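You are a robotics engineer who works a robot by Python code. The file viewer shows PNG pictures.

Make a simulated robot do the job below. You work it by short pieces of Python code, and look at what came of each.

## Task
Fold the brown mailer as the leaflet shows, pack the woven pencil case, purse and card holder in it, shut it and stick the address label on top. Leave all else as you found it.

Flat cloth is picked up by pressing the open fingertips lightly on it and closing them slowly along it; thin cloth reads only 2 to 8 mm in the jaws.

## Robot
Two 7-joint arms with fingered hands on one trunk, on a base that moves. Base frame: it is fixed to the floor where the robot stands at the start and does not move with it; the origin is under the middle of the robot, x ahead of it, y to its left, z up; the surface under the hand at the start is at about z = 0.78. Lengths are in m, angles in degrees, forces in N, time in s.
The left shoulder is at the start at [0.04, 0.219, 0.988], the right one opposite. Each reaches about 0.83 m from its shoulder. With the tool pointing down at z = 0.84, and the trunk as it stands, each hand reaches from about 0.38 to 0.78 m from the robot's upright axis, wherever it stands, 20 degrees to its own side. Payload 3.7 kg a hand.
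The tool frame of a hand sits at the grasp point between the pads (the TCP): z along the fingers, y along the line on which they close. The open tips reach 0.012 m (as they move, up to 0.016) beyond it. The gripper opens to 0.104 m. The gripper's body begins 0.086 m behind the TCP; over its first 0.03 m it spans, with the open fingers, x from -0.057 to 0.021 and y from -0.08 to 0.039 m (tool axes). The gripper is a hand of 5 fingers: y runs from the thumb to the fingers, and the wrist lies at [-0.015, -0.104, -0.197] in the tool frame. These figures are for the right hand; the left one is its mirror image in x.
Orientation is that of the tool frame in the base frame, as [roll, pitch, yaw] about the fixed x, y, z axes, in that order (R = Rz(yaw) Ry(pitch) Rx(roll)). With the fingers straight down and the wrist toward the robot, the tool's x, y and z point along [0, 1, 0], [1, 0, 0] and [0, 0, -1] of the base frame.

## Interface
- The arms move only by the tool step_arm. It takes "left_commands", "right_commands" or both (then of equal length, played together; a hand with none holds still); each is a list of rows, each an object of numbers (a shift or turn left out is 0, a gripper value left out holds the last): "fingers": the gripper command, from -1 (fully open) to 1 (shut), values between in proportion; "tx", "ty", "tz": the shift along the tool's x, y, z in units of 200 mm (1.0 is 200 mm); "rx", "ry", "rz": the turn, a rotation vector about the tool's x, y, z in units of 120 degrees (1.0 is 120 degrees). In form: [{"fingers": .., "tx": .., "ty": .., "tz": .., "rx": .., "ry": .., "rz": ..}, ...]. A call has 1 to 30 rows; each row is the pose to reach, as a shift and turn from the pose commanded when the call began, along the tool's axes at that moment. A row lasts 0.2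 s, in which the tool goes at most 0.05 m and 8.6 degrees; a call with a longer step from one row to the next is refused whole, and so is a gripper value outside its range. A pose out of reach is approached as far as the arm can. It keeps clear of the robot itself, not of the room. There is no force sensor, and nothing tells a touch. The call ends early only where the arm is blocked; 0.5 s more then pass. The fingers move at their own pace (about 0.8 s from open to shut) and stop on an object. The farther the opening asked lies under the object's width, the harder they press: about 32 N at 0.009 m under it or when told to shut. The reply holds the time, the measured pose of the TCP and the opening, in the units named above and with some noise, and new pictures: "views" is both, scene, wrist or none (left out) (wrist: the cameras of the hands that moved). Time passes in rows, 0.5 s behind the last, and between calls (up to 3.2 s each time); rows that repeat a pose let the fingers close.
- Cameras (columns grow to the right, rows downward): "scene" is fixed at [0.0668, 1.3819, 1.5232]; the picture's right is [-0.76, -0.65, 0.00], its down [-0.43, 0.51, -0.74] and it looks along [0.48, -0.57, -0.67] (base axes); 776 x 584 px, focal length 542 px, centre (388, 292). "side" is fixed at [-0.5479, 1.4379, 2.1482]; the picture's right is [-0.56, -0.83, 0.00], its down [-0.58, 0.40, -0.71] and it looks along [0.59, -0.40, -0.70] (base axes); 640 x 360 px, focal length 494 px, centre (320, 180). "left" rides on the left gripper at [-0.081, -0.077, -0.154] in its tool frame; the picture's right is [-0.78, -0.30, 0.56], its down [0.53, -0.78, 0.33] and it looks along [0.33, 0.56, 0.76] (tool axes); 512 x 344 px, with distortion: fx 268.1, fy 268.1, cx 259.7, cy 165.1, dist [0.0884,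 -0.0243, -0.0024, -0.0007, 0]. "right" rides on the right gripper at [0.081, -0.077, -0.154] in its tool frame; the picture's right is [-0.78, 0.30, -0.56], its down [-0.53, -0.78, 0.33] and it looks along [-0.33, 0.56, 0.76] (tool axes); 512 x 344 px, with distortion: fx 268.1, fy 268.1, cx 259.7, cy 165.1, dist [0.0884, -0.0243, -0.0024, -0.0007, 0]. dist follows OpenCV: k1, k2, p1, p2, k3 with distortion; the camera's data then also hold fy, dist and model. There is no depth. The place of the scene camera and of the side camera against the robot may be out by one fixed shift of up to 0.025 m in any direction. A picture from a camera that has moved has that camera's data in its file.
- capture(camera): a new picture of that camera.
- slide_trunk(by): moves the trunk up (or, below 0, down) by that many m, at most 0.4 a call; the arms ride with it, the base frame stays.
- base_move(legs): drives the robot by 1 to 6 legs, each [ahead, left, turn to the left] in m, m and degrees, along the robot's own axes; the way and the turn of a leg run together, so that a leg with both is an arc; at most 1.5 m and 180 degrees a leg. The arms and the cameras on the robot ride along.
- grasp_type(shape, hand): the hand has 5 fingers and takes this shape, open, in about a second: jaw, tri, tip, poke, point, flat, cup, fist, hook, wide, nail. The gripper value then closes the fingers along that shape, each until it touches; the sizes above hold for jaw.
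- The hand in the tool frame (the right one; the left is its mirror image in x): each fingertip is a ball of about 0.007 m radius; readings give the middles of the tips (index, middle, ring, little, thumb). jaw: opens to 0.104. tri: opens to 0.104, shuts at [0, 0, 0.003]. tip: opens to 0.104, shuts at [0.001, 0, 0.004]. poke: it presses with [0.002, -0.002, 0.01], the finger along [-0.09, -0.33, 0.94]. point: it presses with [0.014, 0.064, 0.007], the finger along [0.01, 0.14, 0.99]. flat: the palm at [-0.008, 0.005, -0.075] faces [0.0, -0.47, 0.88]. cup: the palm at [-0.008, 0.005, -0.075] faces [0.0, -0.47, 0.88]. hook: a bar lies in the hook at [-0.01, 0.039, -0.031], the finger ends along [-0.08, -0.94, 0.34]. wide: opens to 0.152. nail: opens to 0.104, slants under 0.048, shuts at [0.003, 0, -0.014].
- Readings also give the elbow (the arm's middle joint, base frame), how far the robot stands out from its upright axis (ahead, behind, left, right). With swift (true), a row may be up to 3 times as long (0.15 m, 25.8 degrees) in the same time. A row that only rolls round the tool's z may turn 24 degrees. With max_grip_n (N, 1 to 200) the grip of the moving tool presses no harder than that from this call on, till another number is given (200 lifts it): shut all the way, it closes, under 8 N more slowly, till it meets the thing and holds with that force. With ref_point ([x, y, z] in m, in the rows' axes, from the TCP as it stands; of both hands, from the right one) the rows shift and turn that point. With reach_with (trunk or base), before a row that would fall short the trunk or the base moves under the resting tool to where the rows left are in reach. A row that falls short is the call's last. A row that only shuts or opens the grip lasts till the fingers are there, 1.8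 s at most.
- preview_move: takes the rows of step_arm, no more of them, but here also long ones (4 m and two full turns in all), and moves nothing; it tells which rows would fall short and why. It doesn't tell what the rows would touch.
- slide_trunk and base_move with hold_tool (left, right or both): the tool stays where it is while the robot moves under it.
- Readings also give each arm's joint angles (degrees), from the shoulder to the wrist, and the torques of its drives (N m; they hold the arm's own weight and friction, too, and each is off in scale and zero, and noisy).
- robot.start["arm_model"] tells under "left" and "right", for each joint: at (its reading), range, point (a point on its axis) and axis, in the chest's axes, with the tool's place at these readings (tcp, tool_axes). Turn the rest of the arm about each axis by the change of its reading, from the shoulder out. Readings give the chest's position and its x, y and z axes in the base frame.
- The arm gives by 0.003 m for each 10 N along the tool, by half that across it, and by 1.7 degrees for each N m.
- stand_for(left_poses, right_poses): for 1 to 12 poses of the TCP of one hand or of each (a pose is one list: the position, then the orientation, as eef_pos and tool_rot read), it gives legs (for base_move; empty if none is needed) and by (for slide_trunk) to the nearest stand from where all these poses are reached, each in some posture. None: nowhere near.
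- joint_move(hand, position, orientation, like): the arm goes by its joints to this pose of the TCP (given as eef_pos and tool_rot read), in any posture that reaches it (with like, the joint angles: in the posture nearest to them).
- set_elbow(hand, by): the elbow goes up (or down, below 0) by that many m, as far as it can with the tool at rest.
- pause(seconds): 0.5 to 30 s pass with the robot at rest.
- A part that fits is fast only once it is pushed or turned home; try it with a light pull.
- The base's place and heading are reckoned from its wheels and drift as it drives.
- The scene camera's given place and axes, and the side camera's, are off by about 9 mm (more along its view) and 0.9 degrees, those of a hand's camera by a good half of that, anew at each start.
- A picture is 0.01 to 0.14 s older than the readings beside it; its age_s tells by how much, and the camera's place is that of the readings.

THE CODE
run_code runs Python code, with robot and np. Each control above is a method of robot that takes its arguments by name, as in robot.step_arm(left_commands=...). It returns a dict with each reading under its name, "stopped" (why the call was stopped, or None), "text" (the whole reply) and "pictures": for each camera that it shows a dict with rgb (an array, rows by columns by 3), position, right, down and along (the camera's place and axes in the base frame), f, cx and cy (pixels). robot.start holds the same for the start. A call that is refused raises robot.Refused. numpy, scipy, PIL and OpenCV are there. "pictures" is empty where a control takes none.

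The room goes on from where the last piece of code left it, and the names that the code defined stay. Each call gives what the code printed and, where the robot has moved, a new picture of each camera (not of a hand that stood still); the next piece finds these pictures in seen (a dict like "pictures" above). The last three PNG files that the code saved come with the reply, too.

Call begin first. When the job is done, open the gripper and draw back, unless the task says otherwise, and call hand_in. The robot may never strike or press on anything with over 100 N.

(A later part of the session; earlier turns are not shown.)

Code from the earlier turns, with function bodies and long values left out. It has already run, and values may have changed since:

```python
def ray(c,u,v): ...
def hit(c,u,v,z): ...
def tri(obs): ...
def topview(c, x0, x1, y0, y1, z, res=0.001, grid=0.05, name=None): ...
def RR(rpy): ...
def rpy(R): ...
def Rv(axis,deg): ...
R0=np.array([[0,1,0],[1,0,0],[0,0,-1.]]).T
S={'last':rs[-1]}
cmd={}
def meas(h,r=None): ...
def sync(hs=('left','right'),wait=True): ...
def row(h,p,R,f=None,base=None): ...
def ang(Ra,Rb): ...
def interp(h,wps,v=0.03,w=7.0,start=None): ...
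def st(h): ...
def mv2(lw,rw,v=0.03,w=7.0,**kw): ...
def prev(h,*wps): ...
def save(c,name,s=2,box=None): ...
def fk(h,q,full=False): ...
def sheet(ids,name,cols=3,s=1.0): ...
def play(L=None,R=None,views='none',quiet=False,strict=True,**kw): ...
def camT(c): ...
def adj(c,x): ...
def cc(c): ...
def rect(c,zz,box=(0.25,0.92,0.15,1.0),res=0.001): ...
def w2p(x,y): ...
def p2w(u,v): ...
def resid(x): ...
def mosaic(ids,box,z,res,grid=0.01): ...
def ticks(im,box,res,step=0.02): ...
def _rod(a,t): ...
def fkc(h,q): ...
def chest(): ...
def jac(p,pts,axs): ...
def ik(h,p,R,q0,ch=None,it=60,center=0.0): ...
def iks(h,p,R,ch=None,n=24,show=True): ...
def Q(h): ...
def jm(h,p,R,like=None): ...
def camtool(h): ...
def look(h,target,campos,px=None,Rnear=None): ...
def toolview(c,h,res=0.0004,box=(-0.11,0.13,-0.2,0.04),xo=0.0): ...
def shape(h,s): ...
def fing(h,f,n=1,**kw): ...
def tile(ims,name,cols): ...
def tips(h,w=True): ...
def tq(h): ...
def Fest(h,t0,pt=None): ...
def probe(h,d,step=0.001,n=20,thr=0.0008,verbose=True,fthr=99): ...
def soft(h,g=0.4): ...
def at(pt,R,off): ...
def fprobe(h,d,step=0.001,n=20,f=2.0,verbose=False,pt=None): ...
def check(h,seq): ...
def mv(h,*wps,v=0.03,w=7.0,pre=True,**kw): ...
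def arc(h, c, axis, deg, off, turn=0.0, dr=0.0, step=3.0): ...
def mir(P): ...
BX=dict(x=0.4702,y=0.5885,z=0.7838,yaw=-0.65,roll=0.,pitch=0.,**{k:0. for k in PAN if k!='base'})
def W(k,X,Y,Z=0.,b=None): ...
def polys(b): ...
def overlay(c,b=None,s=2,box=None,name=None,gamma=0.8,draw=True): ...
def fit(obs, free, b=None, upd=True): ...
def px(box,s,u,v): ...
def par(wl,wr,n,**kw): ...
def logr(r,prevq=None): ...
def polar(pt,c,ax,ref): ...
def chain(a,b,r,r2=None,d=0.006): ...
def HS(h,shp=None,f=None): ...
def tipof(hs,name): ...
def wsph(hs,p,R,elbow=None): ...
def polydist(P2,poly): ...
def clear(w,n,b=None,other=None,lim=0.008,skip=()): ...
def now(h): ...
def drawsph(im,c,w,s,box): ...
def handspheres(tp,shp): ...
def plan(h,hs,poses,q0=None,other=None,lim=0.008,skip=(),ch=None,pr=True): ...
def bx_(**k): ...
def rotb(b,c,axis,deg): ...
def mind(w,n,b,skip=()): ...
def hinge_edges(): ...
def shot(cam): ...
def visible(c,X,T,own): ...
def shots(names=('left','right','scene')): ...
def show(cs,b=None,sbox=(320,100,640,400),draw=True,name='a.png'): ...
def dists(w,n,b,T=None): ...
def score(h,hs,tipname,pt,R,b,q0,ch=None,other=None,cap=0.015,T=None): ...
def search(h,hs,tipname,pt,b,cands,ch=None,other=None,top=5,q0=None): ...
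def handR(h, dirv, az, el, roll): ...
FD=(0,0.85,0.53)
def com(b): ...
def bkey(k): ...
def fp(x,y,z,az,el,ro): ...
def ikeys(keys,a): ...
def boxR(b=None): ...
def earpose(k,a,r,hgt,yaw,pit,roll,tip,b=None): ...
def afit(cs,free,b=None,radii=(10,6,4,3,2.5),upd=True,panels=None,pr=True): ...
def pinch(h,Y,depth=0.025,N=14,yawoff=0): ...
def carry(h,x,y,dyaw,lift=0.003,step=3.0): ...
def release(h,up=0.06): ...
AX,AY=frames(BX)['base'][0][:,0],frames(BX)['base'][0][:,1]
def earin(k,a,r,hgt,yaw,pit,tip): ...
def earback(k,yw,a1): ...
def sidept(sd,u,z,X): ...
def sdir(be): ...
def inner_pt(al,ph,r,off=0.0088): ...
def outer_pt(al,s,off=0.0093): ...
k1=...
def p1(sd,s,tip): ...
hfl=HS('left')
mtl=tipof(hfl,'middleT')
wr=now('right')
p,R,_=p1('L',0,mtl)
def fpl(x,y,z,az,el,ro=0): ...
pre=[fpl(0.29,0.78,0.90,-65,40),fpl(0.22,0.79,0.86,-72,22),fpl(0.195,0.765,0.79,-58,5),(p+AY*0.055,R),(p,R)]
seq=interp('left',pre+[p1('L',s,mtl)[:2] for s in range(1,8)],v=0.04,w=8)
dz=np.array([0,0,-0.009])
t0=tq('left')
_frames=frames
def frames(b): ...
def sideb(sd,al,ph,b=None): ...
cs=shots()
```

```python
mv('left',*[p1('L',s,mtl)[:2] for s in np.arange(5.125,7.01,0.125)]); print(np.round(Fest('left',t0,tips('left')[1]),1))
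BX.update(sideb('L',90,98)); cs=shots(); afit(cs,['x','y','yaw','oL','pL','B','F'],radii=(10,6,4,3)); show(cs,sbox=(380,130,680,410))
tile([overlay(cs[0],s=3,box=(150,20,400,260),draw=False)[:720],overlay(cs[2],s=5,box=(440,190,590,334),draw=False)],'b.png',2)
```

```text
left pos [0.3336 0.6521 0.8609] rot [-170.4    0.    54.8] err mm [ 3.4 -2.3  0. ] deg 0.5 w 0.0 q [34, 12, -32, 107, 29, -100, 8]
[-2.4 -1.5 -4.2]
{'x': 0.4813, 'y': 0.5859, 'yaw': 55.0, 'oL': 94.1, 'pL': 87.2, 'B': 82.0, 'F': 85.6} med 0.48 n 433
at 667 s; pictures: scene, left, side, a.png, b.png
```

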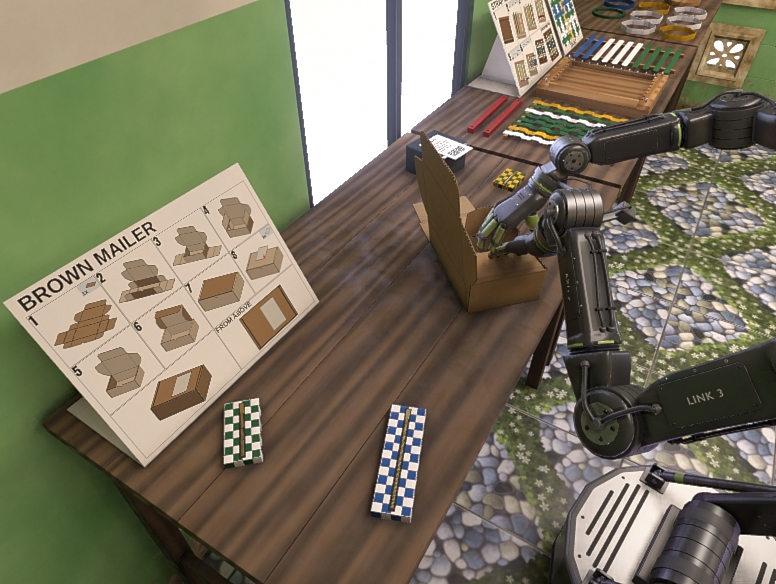

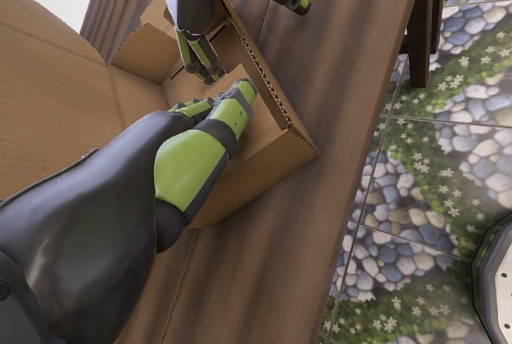

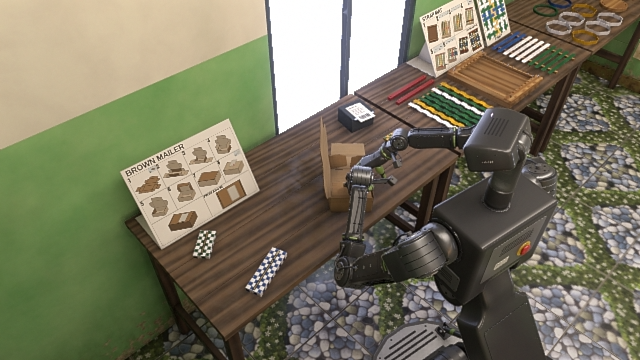

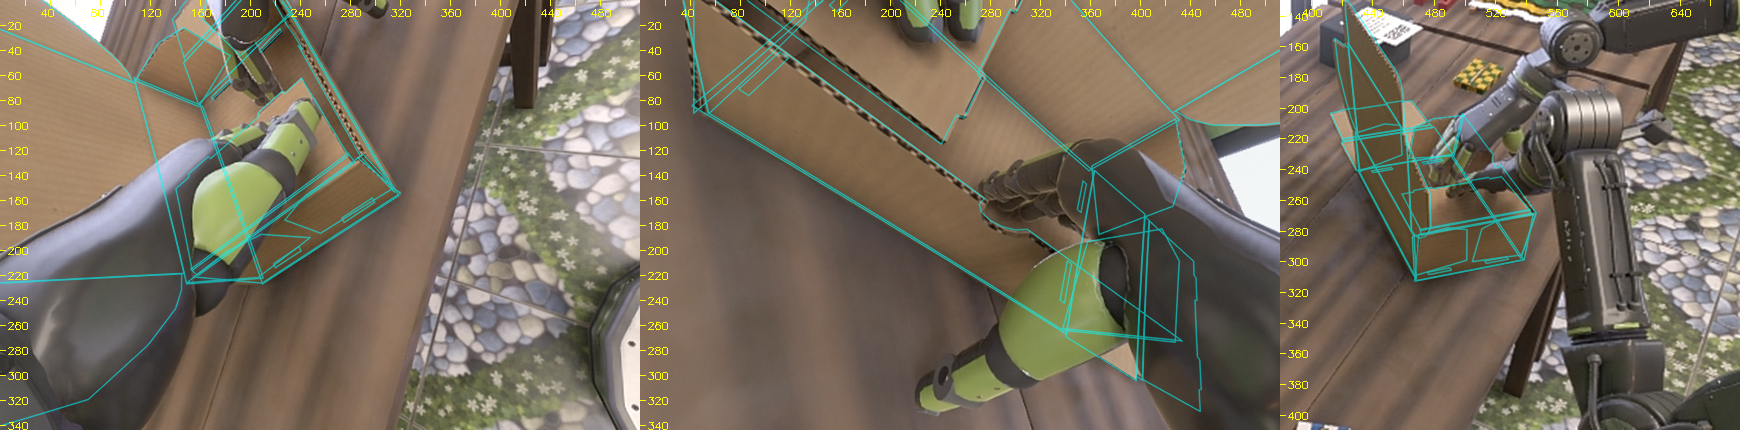

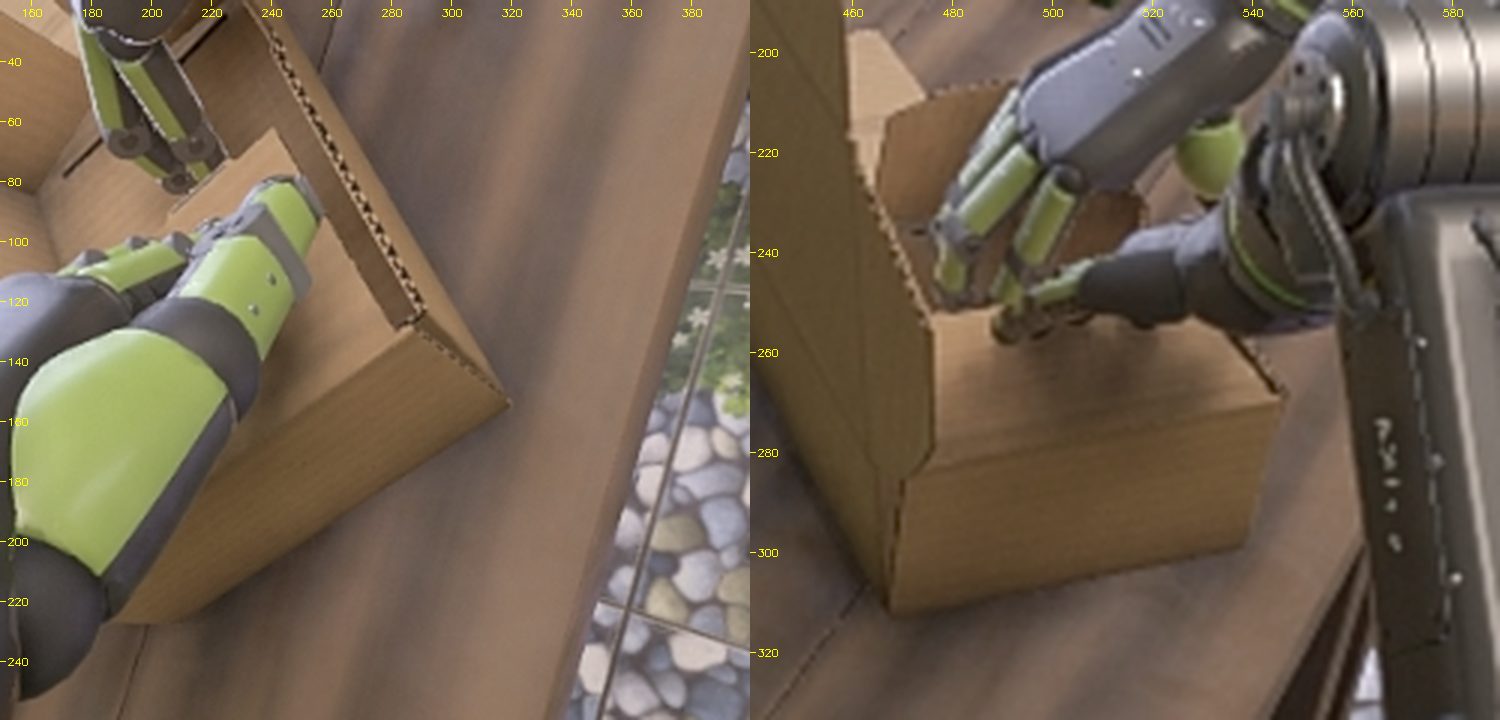

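```python
k1=k1+[(8,92,122,0.054,-0.02,46)]
mv('left',*[p1('L',s,mtl)[:2] for s in np.arange(7.125,8.01,0.125)]); print(np.round(Fest('left',t0,tips('left')[1]),1))
BX.update(sideb('L',90,118)); cs=shots(); afit(cs,['oL','pL','B','F'],radii=(10,6,4,3))
mv('left',*[p1('L',s,mtl)[:2] for s in np.arange(7.75,4.9,-0.25)],quiet=True)
Rm=handR('left',FD,BX['yaw']-90,30,0)
mv('left',(at(sidept('L',-0.01,0.15,-0.02),Rm,mtl),Rm),(at(sidept('L',-0.045,0.17,-0.02),Rm,mtl),Rm),v=0.015)
BX.update(oL=65,pL=70,eFL=86,eBL=86); cs=shots(); afit(cs,['oL','pL','B','F'],radii=(18,14,10,6,4,3)); show(cs,sbox=(380,130,680,410))
```

```text
left pos [0.3336 0.653  0.8434] rot [-166.7    0.1   54.6] err mm [ 2.7 -0.4 -0.8] deg 0.8 w 0.0 q [36, 14, -37, 103, 32, -98, 10]
[-1.5 -2.3 -4.9]
{'oL': 97.2, 'pL': 116.7, 'B': 82.9, 'F': 86.1} med 0.48 n 366
left pos [0.2476 0.7126 0.9306] rot [178.   -0.1  54.9] err mm [ 0.   0.8 -1.2] deg 0.1 w 0.0 q [25, 28, -23, 138, 40, -101, 17]
{'oL': 72.6, 'pL': 78.4, 'B': 83.3, 'F': 85.6} med 0.30 n 457
at 678 s; pictures: scene, left, side, a.png
```

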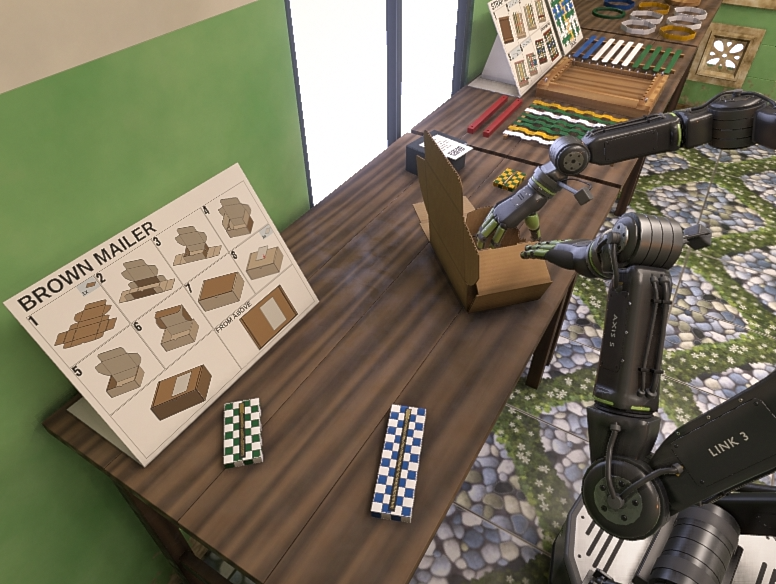

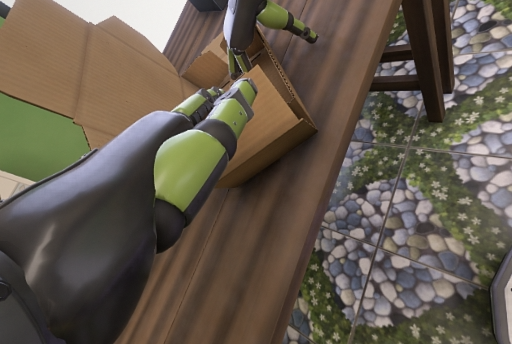

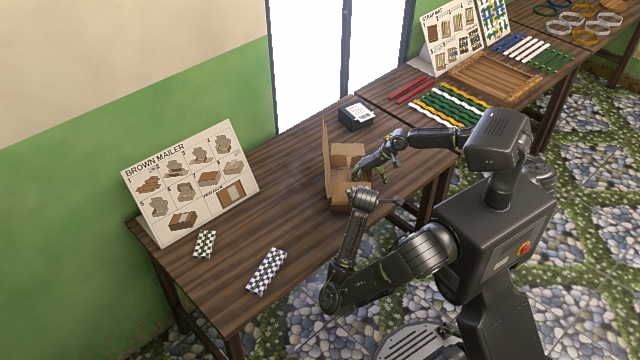

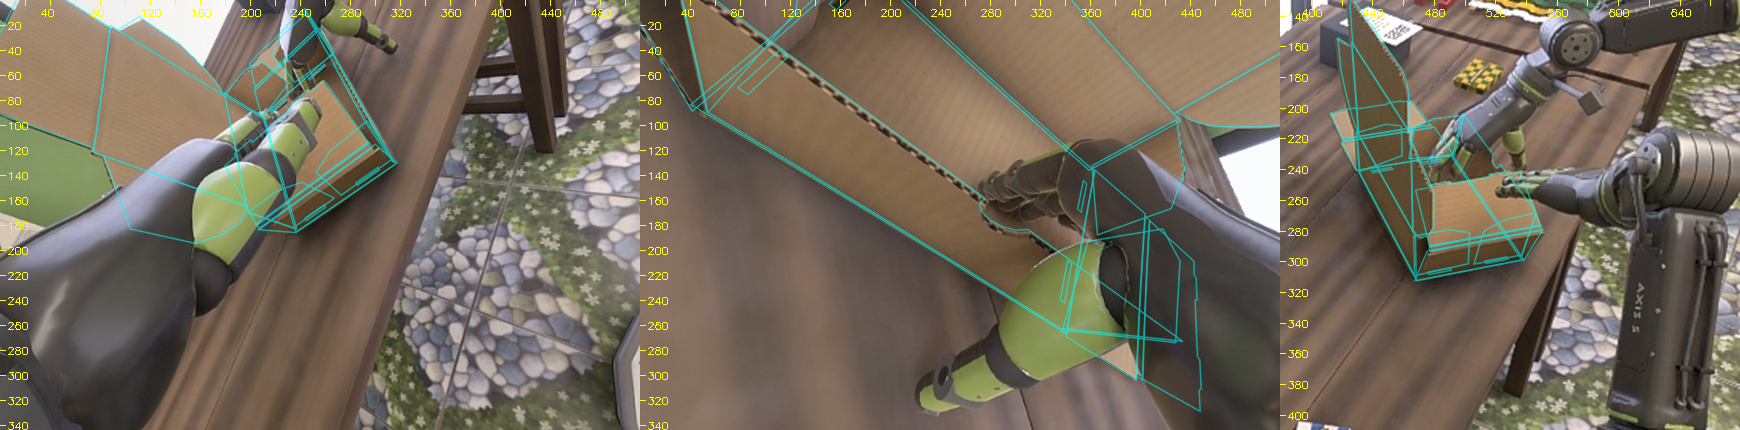

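```python
kp=[(0,73,78,0.060,0.052,0.012),(1,73,78,0.060,0.052,0.0),(2,87,88,0.060,0.052,0),(3,90,120,0.058,0.047,0),(4,90,150,0.055,0.036,0),(5,90,180,0.053,0.026,0)]
def pp(sd,s,X=-0.012,kp_=None):
    _,al,ph,r,sv,gap=ikeys(kp_ or kp,s); Pf=inner_pt(al,ph,r,0.0088+gap); Pt=outer_pt(al,sv,0.0093+gap); d=Pf-Pt; sep=np.linalg.norm(d)
    f=float(np.clip(1-(sep-0.0155)/0.051,-1,1)); pit=np.degrees(np.arctan2(d[1],d[0]))
    R=boxR()@Rv('z',-90 if sd=='L' else 90)@Rv('y',-pit)@R0
    return at(sidept(sd,*(Pf+Pt)/2,X),R,[0,0,0.0035]),R,f,sideb(sd,al,ph),pit
shape('left','jaw')
r=robot.set_elbow(hand='left',by=0.2); S['last']=r; st('left')
wr=now('right'); q=Q('left')
for s in(0,1,2,2.5,3,3.5,4,4.5,5):
    p,R,f,b,pit=pp('L',s); print('s',s,'f %.2f pit %.0f'%(f,pit),end=' '); plan('left',HS('left','jaw',min(f,0.9)),[(p,R,b)],q0=q,other=wr,lim=0.003); q=S['qplan']
```

```text
left pos [0.249  0.7123 0.9308] rot [178.   -0.1  55. ] err mm [ 1.4  0.5 -1. ] deg 0.1 w 0.0969 q [72, 58, -80, 138, 51, -67, 50]
s 0 f -0.66 pit 54 0 [0.371 0.649 0.868] ik ok m35 [14, 38, -45, 109, -55, -12, 91] {}
s 1 f -0.37 pit 51 0 [0.378 0.644 0.865] ik ok m36 [19, 39, -50, 108, -46, -16, 85] {'oL:thumbT': 1, 'iL:indexT': -1, 'iL:middleT': -1}
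s 2 f -0.32 pit 30 0 [0.396 0.631 0.857] ik ok m35 [51, 42, -78, 109, 4, -35, 63] {'oL:thumbT': 1, 'iL:indexT': -1, 'iL:middleT': -1}
s 2.5 f -0.22 pit 18 0 [0.399 0.629 0.847] ik ok m39 [58, 38, -80, 105, 24, -42, 50] {'oL:thumbT': 1, 'oL:thumb3': 2, 'iL:indexT': -1, 'iL:middleT': -1}
s 3 f -0.08 pit 7 0 [0.399 0.629 0.837] ik ok m44 [62, 34, -79, 100, 40, -51, 39] {'oL:thumbT': 1, 'oL:thumb3': 2, 'iL:indexT': -1, 'iL:middleT': -1}
s 3.5 f 0.09 pit 1 0 [0.396 0.631 0.828] ik ok m48 [61, 31, -77, 96, 46, -57, 34] {'oL:thumbT': 0, 'oL:thumb3': 1, 'iL:indexT': -1, 'iL:ringT': 3, 'iL:middleT': -1}
s 4 f 0.30 pit -4 0 [0.392 0.634 0.82 ] ik ok m51 [62, 29, -76, 93, 50, -62, 30] {'eFL:thumbT': 3, 'oL:thumbT': -2, 'oL:thumb3': -2, 'oL:thumb2': 1, 'iL:indexT': -2, 'iL:ringT': 1, 'iL:middleT': -2}
s 4.5 f 0.53 pit -9 0 [0.387 0.637 0.813] ik ok m50 [63, 27, -77, 90, 53, -65, 28] {'eFL:thumbT': 0, 'eFL:thumb3': 1, 'oL:thumbT': -5, 'oL:thumb3': -4, 'oL:thumb2': -2, 'sL:thumb2': 1, 'iL:middle3': 2, 'iL:ringT': 0, 'iL:middleT': -4, 'iL:indexT': -2, 'iL:index3': 2}
s 5 f 0.80 pit -12 0 [0.381 0.641 0.809] ik ok m48 [64, 26, -78, 88, 55, -67, 28] {'eFL:middle3': 3, 'eFL:thumb2': 1, 'eFL:middleT': -2, 'eFL:indexT': -1, 'eFL:thumb3': -2, 'eFL:thumbT': -3, 'eBL:ringT': 0, 'eBL:middleT': 2, 'oL:thumb2': -4, 'oL:middleT': 2, 'oL:thumb3': -7, 'oL:thumbT': -8, 'oL:thumb1': 3, 'sL:thumb1': 3, 'sL:thumb2': 1, 'iL:middle3': 0, 'iL:ringT': -2, 'iL:middleT': -5, 'iL:indexT': -3, 'iL:thumb3': 0, 'iL:index3': 1, 'iL:thumbT': -1, 'iL:littleT': 3, 'iL:ring3': 3}
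at 683 s; pictures: scene, left, side
```

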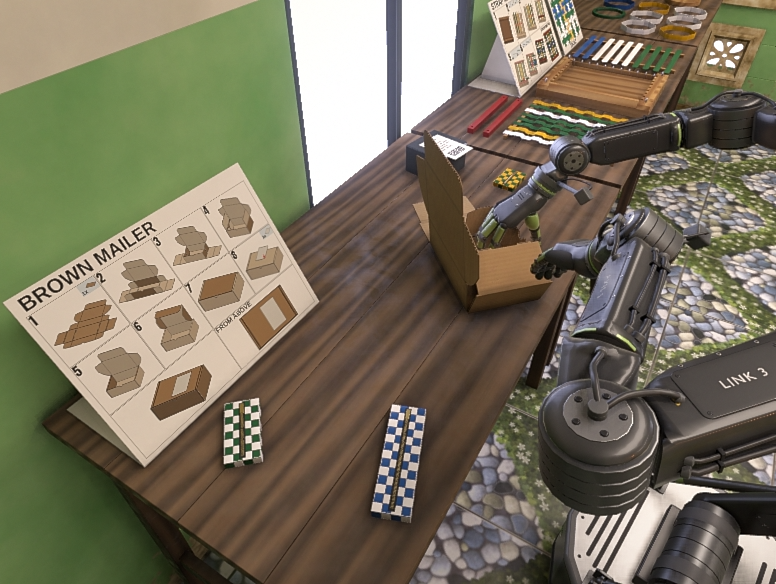

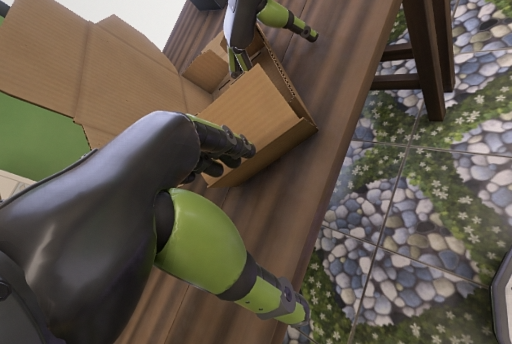

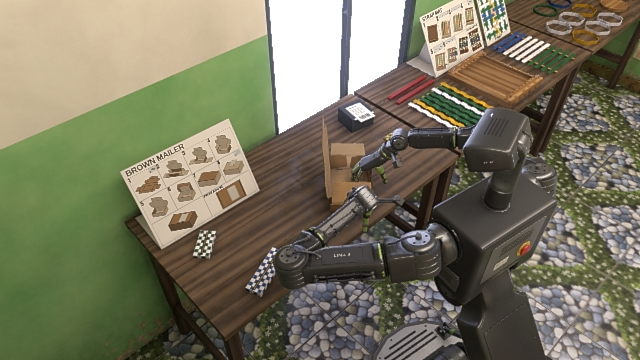

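```python
p,R,f,b,pit=pp('L',0); Rs_=boxR()@Rv('z',-90)@Rv('y',-40)@R0
way=[(p+AY*0.035+[0,0,0.045],Rs_,-1),(p+[0,0,0.003],Rs_,-0.75)]
plan('left',HS('left','jaw',-0.8),[a[:2] for a in interp('left',way,v=0.03)],other=wr,lim=0.006)
mv('left',*way,v=0.02); soft('left'); t0=tq('left')
mv('left',*[pp('L',s)[:3] for s in np.arange(1.5,3.51,0.1)]); print(tips('left',False))
BX.update(sideb('L',90,135)); cs=shots(); afit(cs,['x','y','yaw','oL','pL','B','F'],radii=(10,6,4,3)); show(cs,sbox=(380,130,680,410))
```

```text
0 [0.263 0.705 0.929] ik ok m6 [66, 59, -77, 138, 43, -62, 50] {}
1 [0.279 0.697 0.925] ik ok m7 [59, 59, -74, 137, 34, -57, 51] {}
2 [0.295 0.69  0.922] ik ok m8 [52, 59, -71, 136, 25, -51, 53] {}
3 [0.311 0.683 0.919] ik ok m11 [46, 58, -67, 133, 15, -45, 55] {}
4 [0.327 0.676 0.916] ik ok m14 [39, 56, -64, 130, 4, -39, 59] {}
5 [0.342 0.669 0.913] ik ok m18 [32, 53, -59, 126, -6, -32, 62] {}
6 [0.357 0.659 0.892] ik ok m23 [31, 48, -59, 121, -8, -30, 61] {}
7 [0.371 0.649 0.871] ik ok m29 [30, 44, -59, 115, -10, -27, 60] {'iL:indexT': 4, 'iL:middleT': 2}
left pos [0.3724 0.6493 0.8699] rot [139.9   0.1  54.6] err mm [ 1.4  0.7 -1.1] deg 0.4 w 0.0891 q [38, 47, -70, 114, -18, -29, 74]
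left pos [0.399  0.6301 0.8274] rot [179.   -0.1  54.9] err mm [ 3.1 -1.  -0.2] deg 0.2 w 0.0471 q [76, 31, -97, 96, 50, -47, 45]
[[-0.0067  0.0302  0.0034]
 [ 0.0107  0.0305  0.0039]
 [ 0.0265  0.0311 -0.0006]
 [ 0.0428  0.0326 -0.0119]
 [ 0.     -0.0314  0.0035]]
{'x': 0.4838, 'y': 0.5846, 'yaw': 55.1, 'oL': 95.5, 'pL': 132.1, 'B': 84.7, 'F': 85.4} med 0.31 n 365
at 692 s; pictures: scene, left, side, a.png
```

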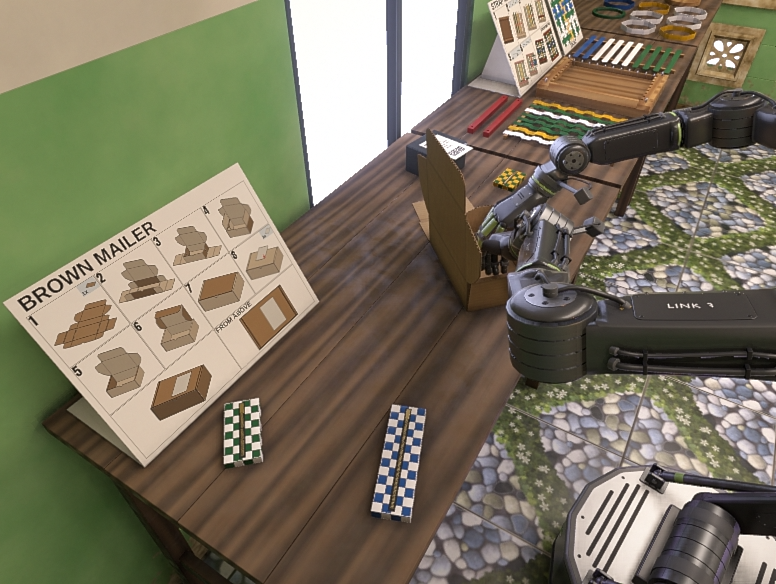

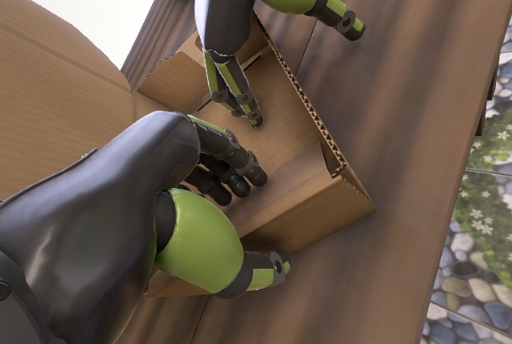

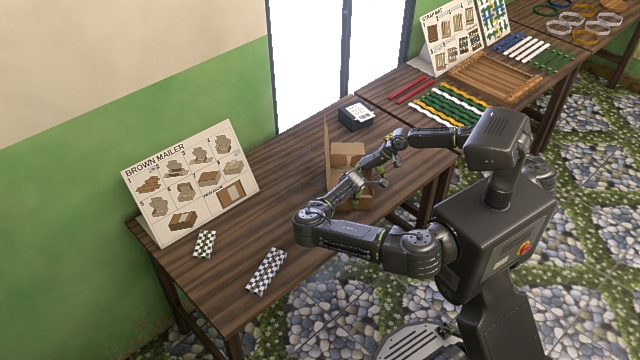

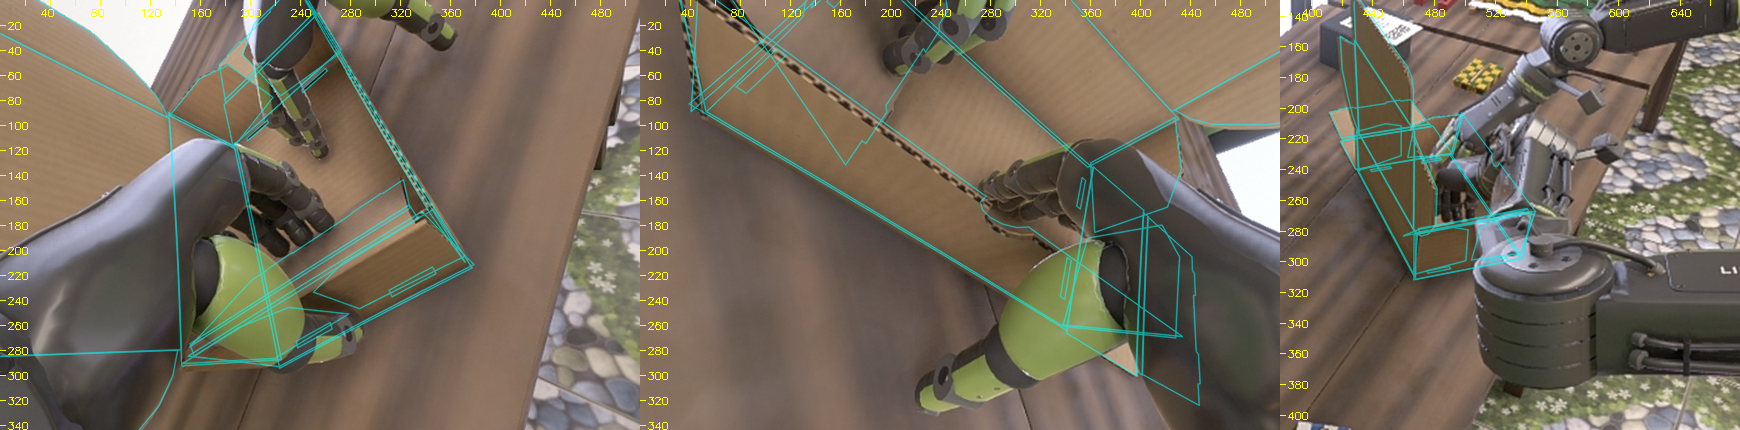

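```python
soft('left',0.8)
kp=[(0,73,78,0.060,0.052,0.012),(1,73,78,0.060,0.052,0.0),(2,85,88,0.060,0.052,0),(3,87,122,0.058,0.047,0),(4,87,153,0.055,0.036,0),(5,88,182,0.053,0.026,0)]
mv('left',*[pp('L',s)[:3] for s in np.arange(3.55,4.51,0.1)]); print(S['last']['left_grip_width'],tips('left',False))
BX.update(sideb('L',90,163)); cs=shots(); afit(cs,['x','y','yaw','oL','pL','B','F'],radii=(10,6,4,3)); show(cs,sbox=(380,130,680,410))
tile([overlay(cs[0],s=3,box=(180,80,420,320),draw=False),overlay(cs[1],s=3,box=(40,0,280,240),draw=False)],'b.png',2)
```

```text
left pos [0.3877 0.635  0.8171] rot [-171.5    0.2   55.4] err mm [-0.1 -1.9  3.4] deg 0.4 w 0.0255 q [78, 27, -98, 91, 61, -53, 39]
0.0255 [[-0.0064  0.0207  0.0037]
 [ 0.011   0.0213  0.0041]
 [ 0.0268  0.0203 -0.0001]
 [ 0.0418  0.0177 -0.0113]
 [ 0.     -0.0135  0.0025]]
{'x': 0.4841, 'y': 0.5823, 'yaw': 55.1, 'oL': 94.9, 'pL': 161.6, 'B': 84.8, 'F': 85.7} med 0.48 n 337
at 697 s; pictures: scene, left, side, a.png, b.png
```

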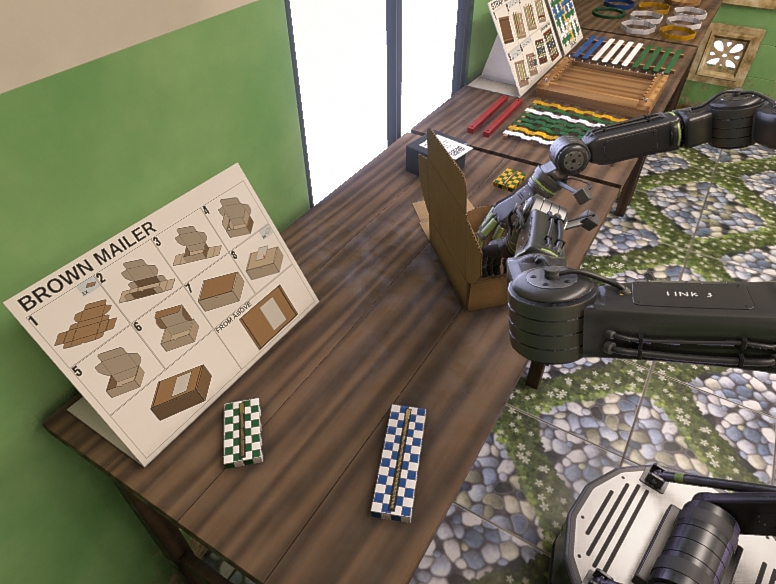

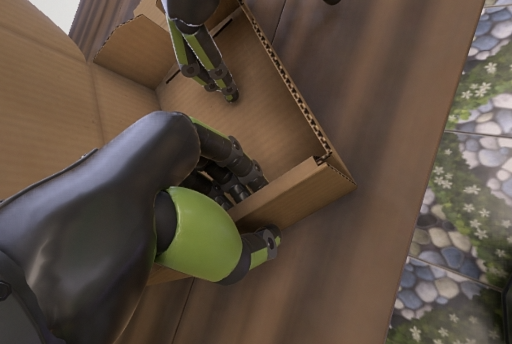

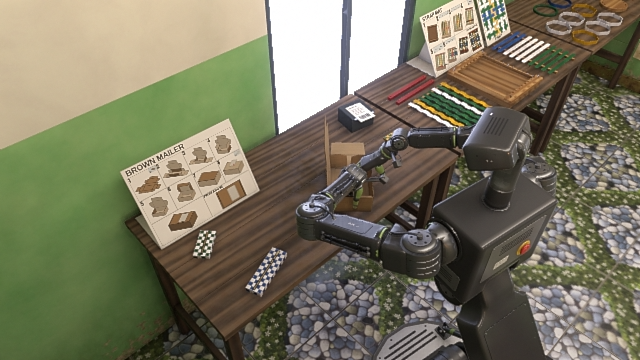

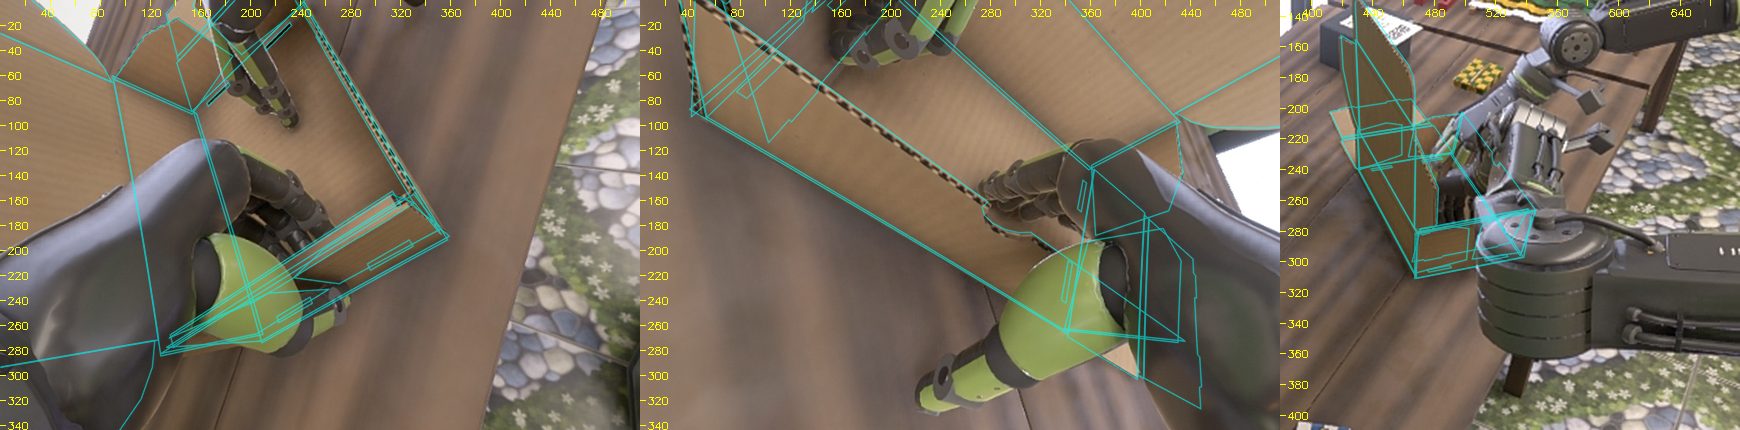

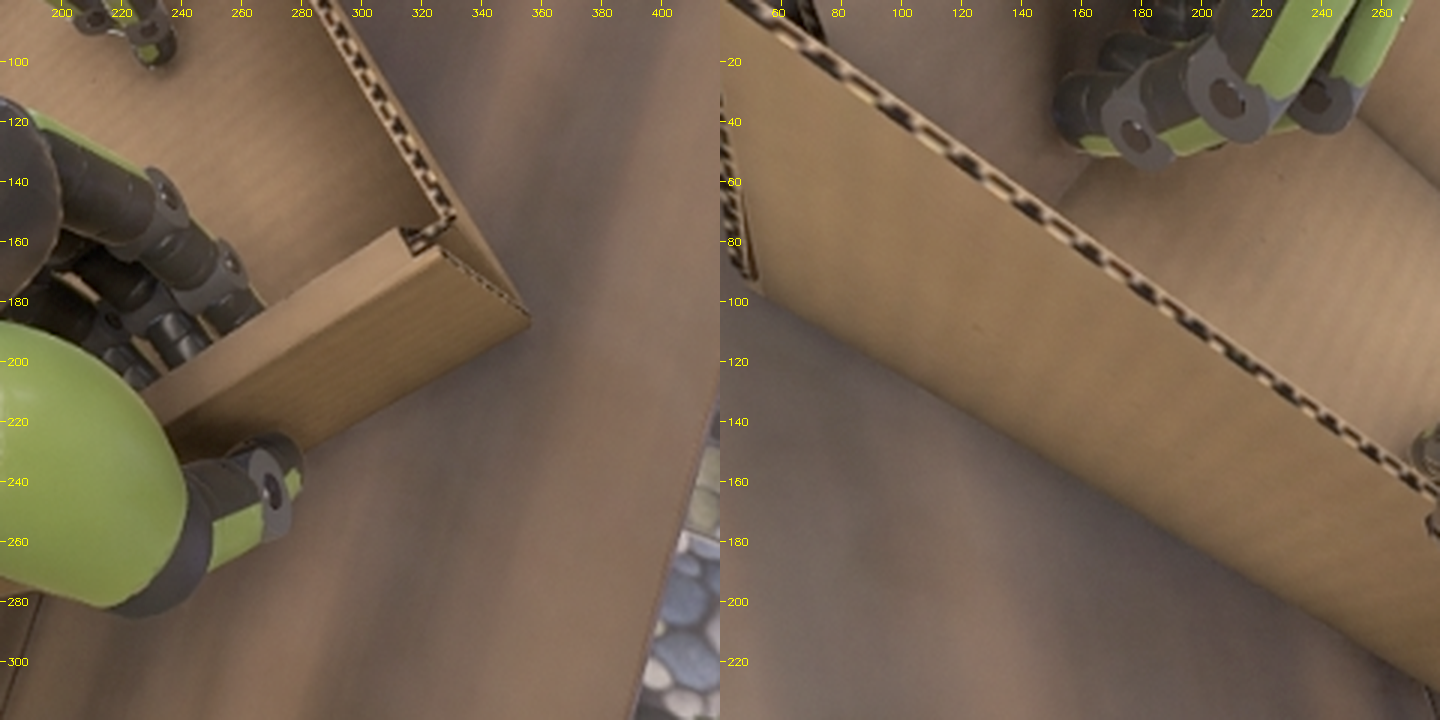

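```python
def sgrip(h): t=tips(h,False); print('w',S['last'][h+'_grip_width'],'tips y',np.round(t[:,1]*1000,1),'z',np.round(t[:,2]*1000,1),'box u',np.round((0.1175-abs((tips(h)-W('base',0,0))@frames(BX)['base'][0][:,1]))*1000,1))
bsave=dict(BX); BX['x']-=0.001; BX['y']+=0.002
for s in(4.7,4.85,5.0):
    mv('left',pp('L',s)[:3],pp('L',s)[:3],quiet=True,max_grip_n=20); sgrip('left')
fing('left',0.95,2); sgrip('left')
BX.update(bsave); BX.update(sideb('L',90,178)); cs=shots(); afit(cs,['x','y','yaw','oL','pL','B','F'],radii=(10,6,4,3)); show(cs,sbox=(380,130,680,410))
tile([overlay(cs[0],s=3,box=(180,80,420,320),draw=False),overlay(cs[1],s=3,box=(40,0,280,240),draw=False)],'b.png',2)
```

```text
w 0.0247 tips y [ 18.5  19.5  19.5  16.9 -13. ] z [  2.9   2.9   0.8 -12.2   2.2] box u [25.3 26.2 26.5 26.2 -5.6]
w 0.0231 tips y [ 18.5  19.5  17.9  16.9 -13. ] z [  2.9   2.9  -0.4 -12.2   2.2] box u [24.9 25.8 24.8 26.  -6. ]
w 0.0232 tips y [ 18.5  19.5  17.9  16.9 -12.9] z [  2.9   2.9  -0.4 -12.2   1.8] box u [25.9 26.9 26.  27.4 -4.7]
w 0.0231 tips y [ 18.5  19.5  17.9  16.9 -12.1] z [  2.9   2.9  -0.4 -12.2   0.9] box u [25.6 26.6 25.8 27.1 -4. ]
{'x': 0.4838, 'y': 0.5841, 'yaw': 55.3, 'oL': 92.9, 'pL': 185.9, 'B': 85.1, 'F': 85.9} med 0.27 n 335
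at 701 s; pictures: scene, left, side, a.png, b.png
```

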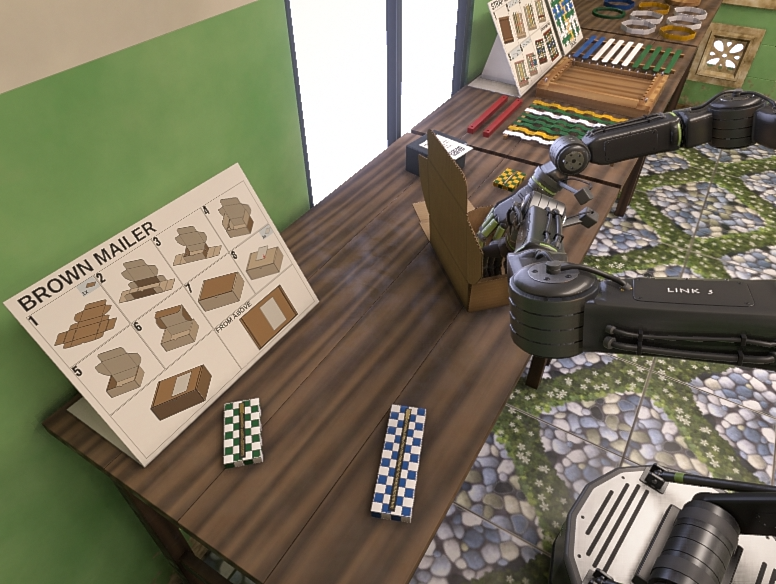

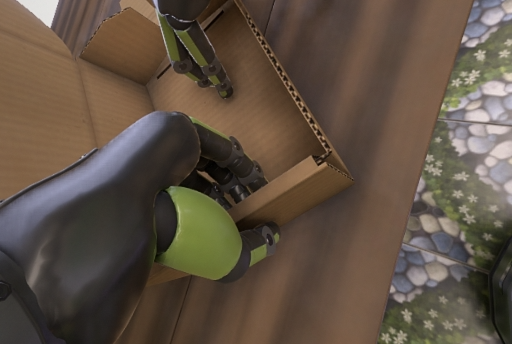

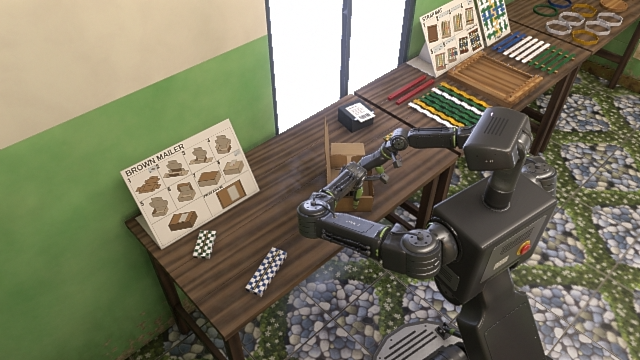

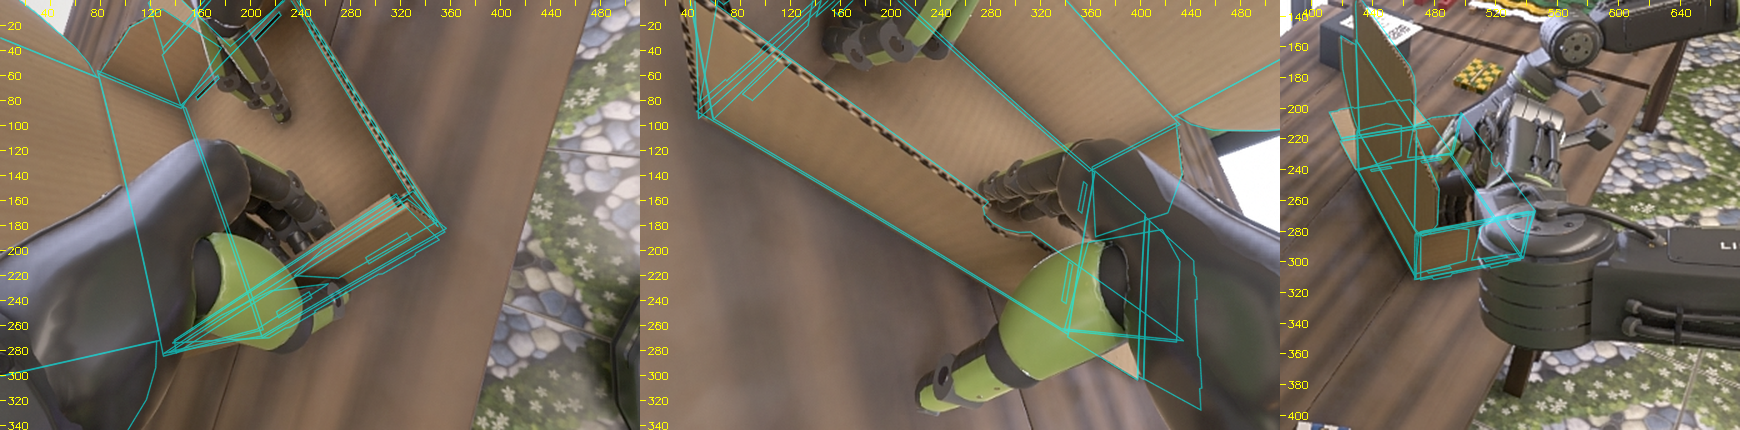

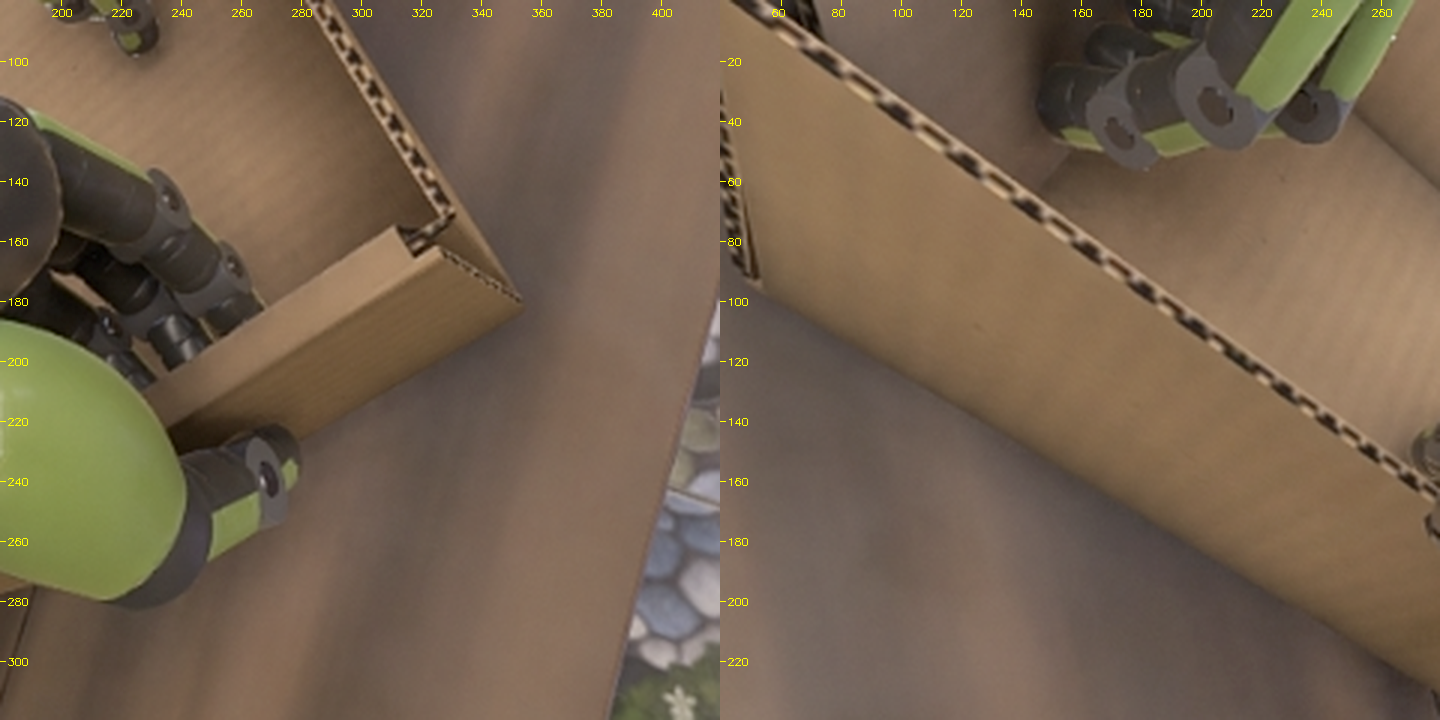

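```python
BX['pL']=168
mv('right',(cmd['right'][0]+[0,0,0.11],None),v=0.025,quiet=True)
tgt=sidept('L',0.012,0.003,-0.035); best=[]
wl=now('left'); hjr=HS('right')
for cX,cY,cZ in((-0.03,-0.05,0.19),(-0.05,-0.04,0.20),(-0.04,-0.08,0.21),(-0.06,-0.06,0.23)):
    for yw in(-20,0,20,40):
        for pxl in((120,120),(160,100),(100,200)):
            p,R=look('right',tgt,W('base',cX,cY,cZ),px=pxl,Rnear=boxR()@Rv('z',yw)@R0)
            q,e,m,pts=ik('right',p,R,Q('right'),it=25,center=0.3); w=wsph(hjr,p,R,pts[3]); c=clear(*w,other=wl,lim=0.012)
            if e<0.002 and not c and m>10: best.append((cZ,round(m),cX,cY,yw,pxl,p,R))
for b in best[:10]: print(b[:6],b[6],rpy(b[7]))
```

```text
at 705 s; pictures: scene, right, side
```

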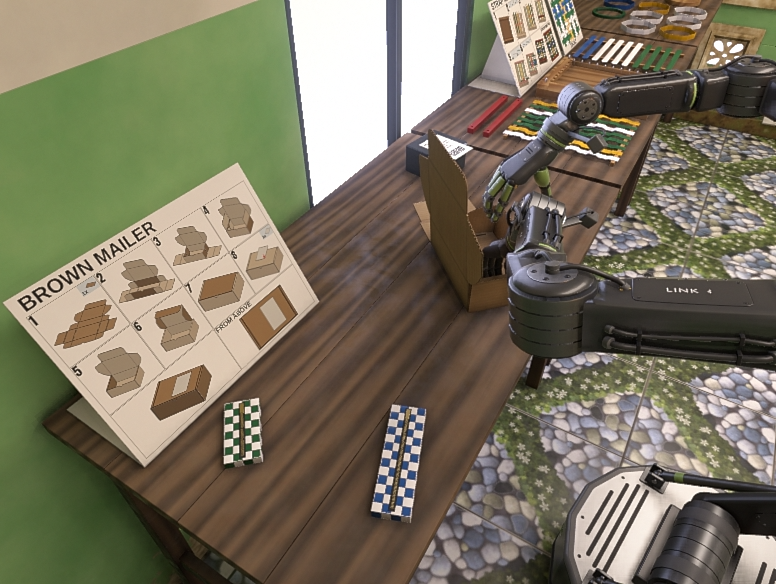

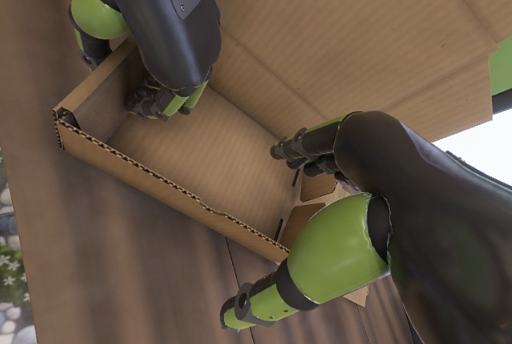

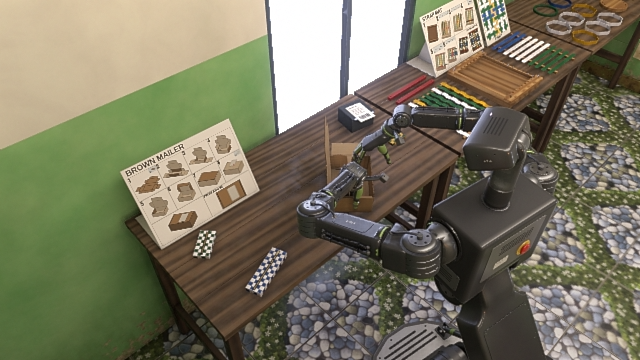

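```python
cs=shots(); afit(cs,['x','y','yaw','oL','pL','B','F'],radii=(6,4,3))
tile([overlay(cs[1],s=5,box=(40,20,210,190),draw=False),overlay(cs[1],s=5,box=(40,20,210,190))],'a.png',2); sgrip('left')
```

```text
{'x': 0.481, 'y': 0.5835, 'yaw': 55.1, 'oL': 94.1, 'pL': 169.6, 'B': 84.8, 'F': 85.9} med 0.43 n 412
w 0.0222 tips y [ 16.8  18.6  17.2  16.9 -11.8] z [  3.1   3.3  -0.5 -12.2   1.1] box u [22.4 24.1 23.6 25.6 -5.2]
at 707 s; pictures: a.png
```

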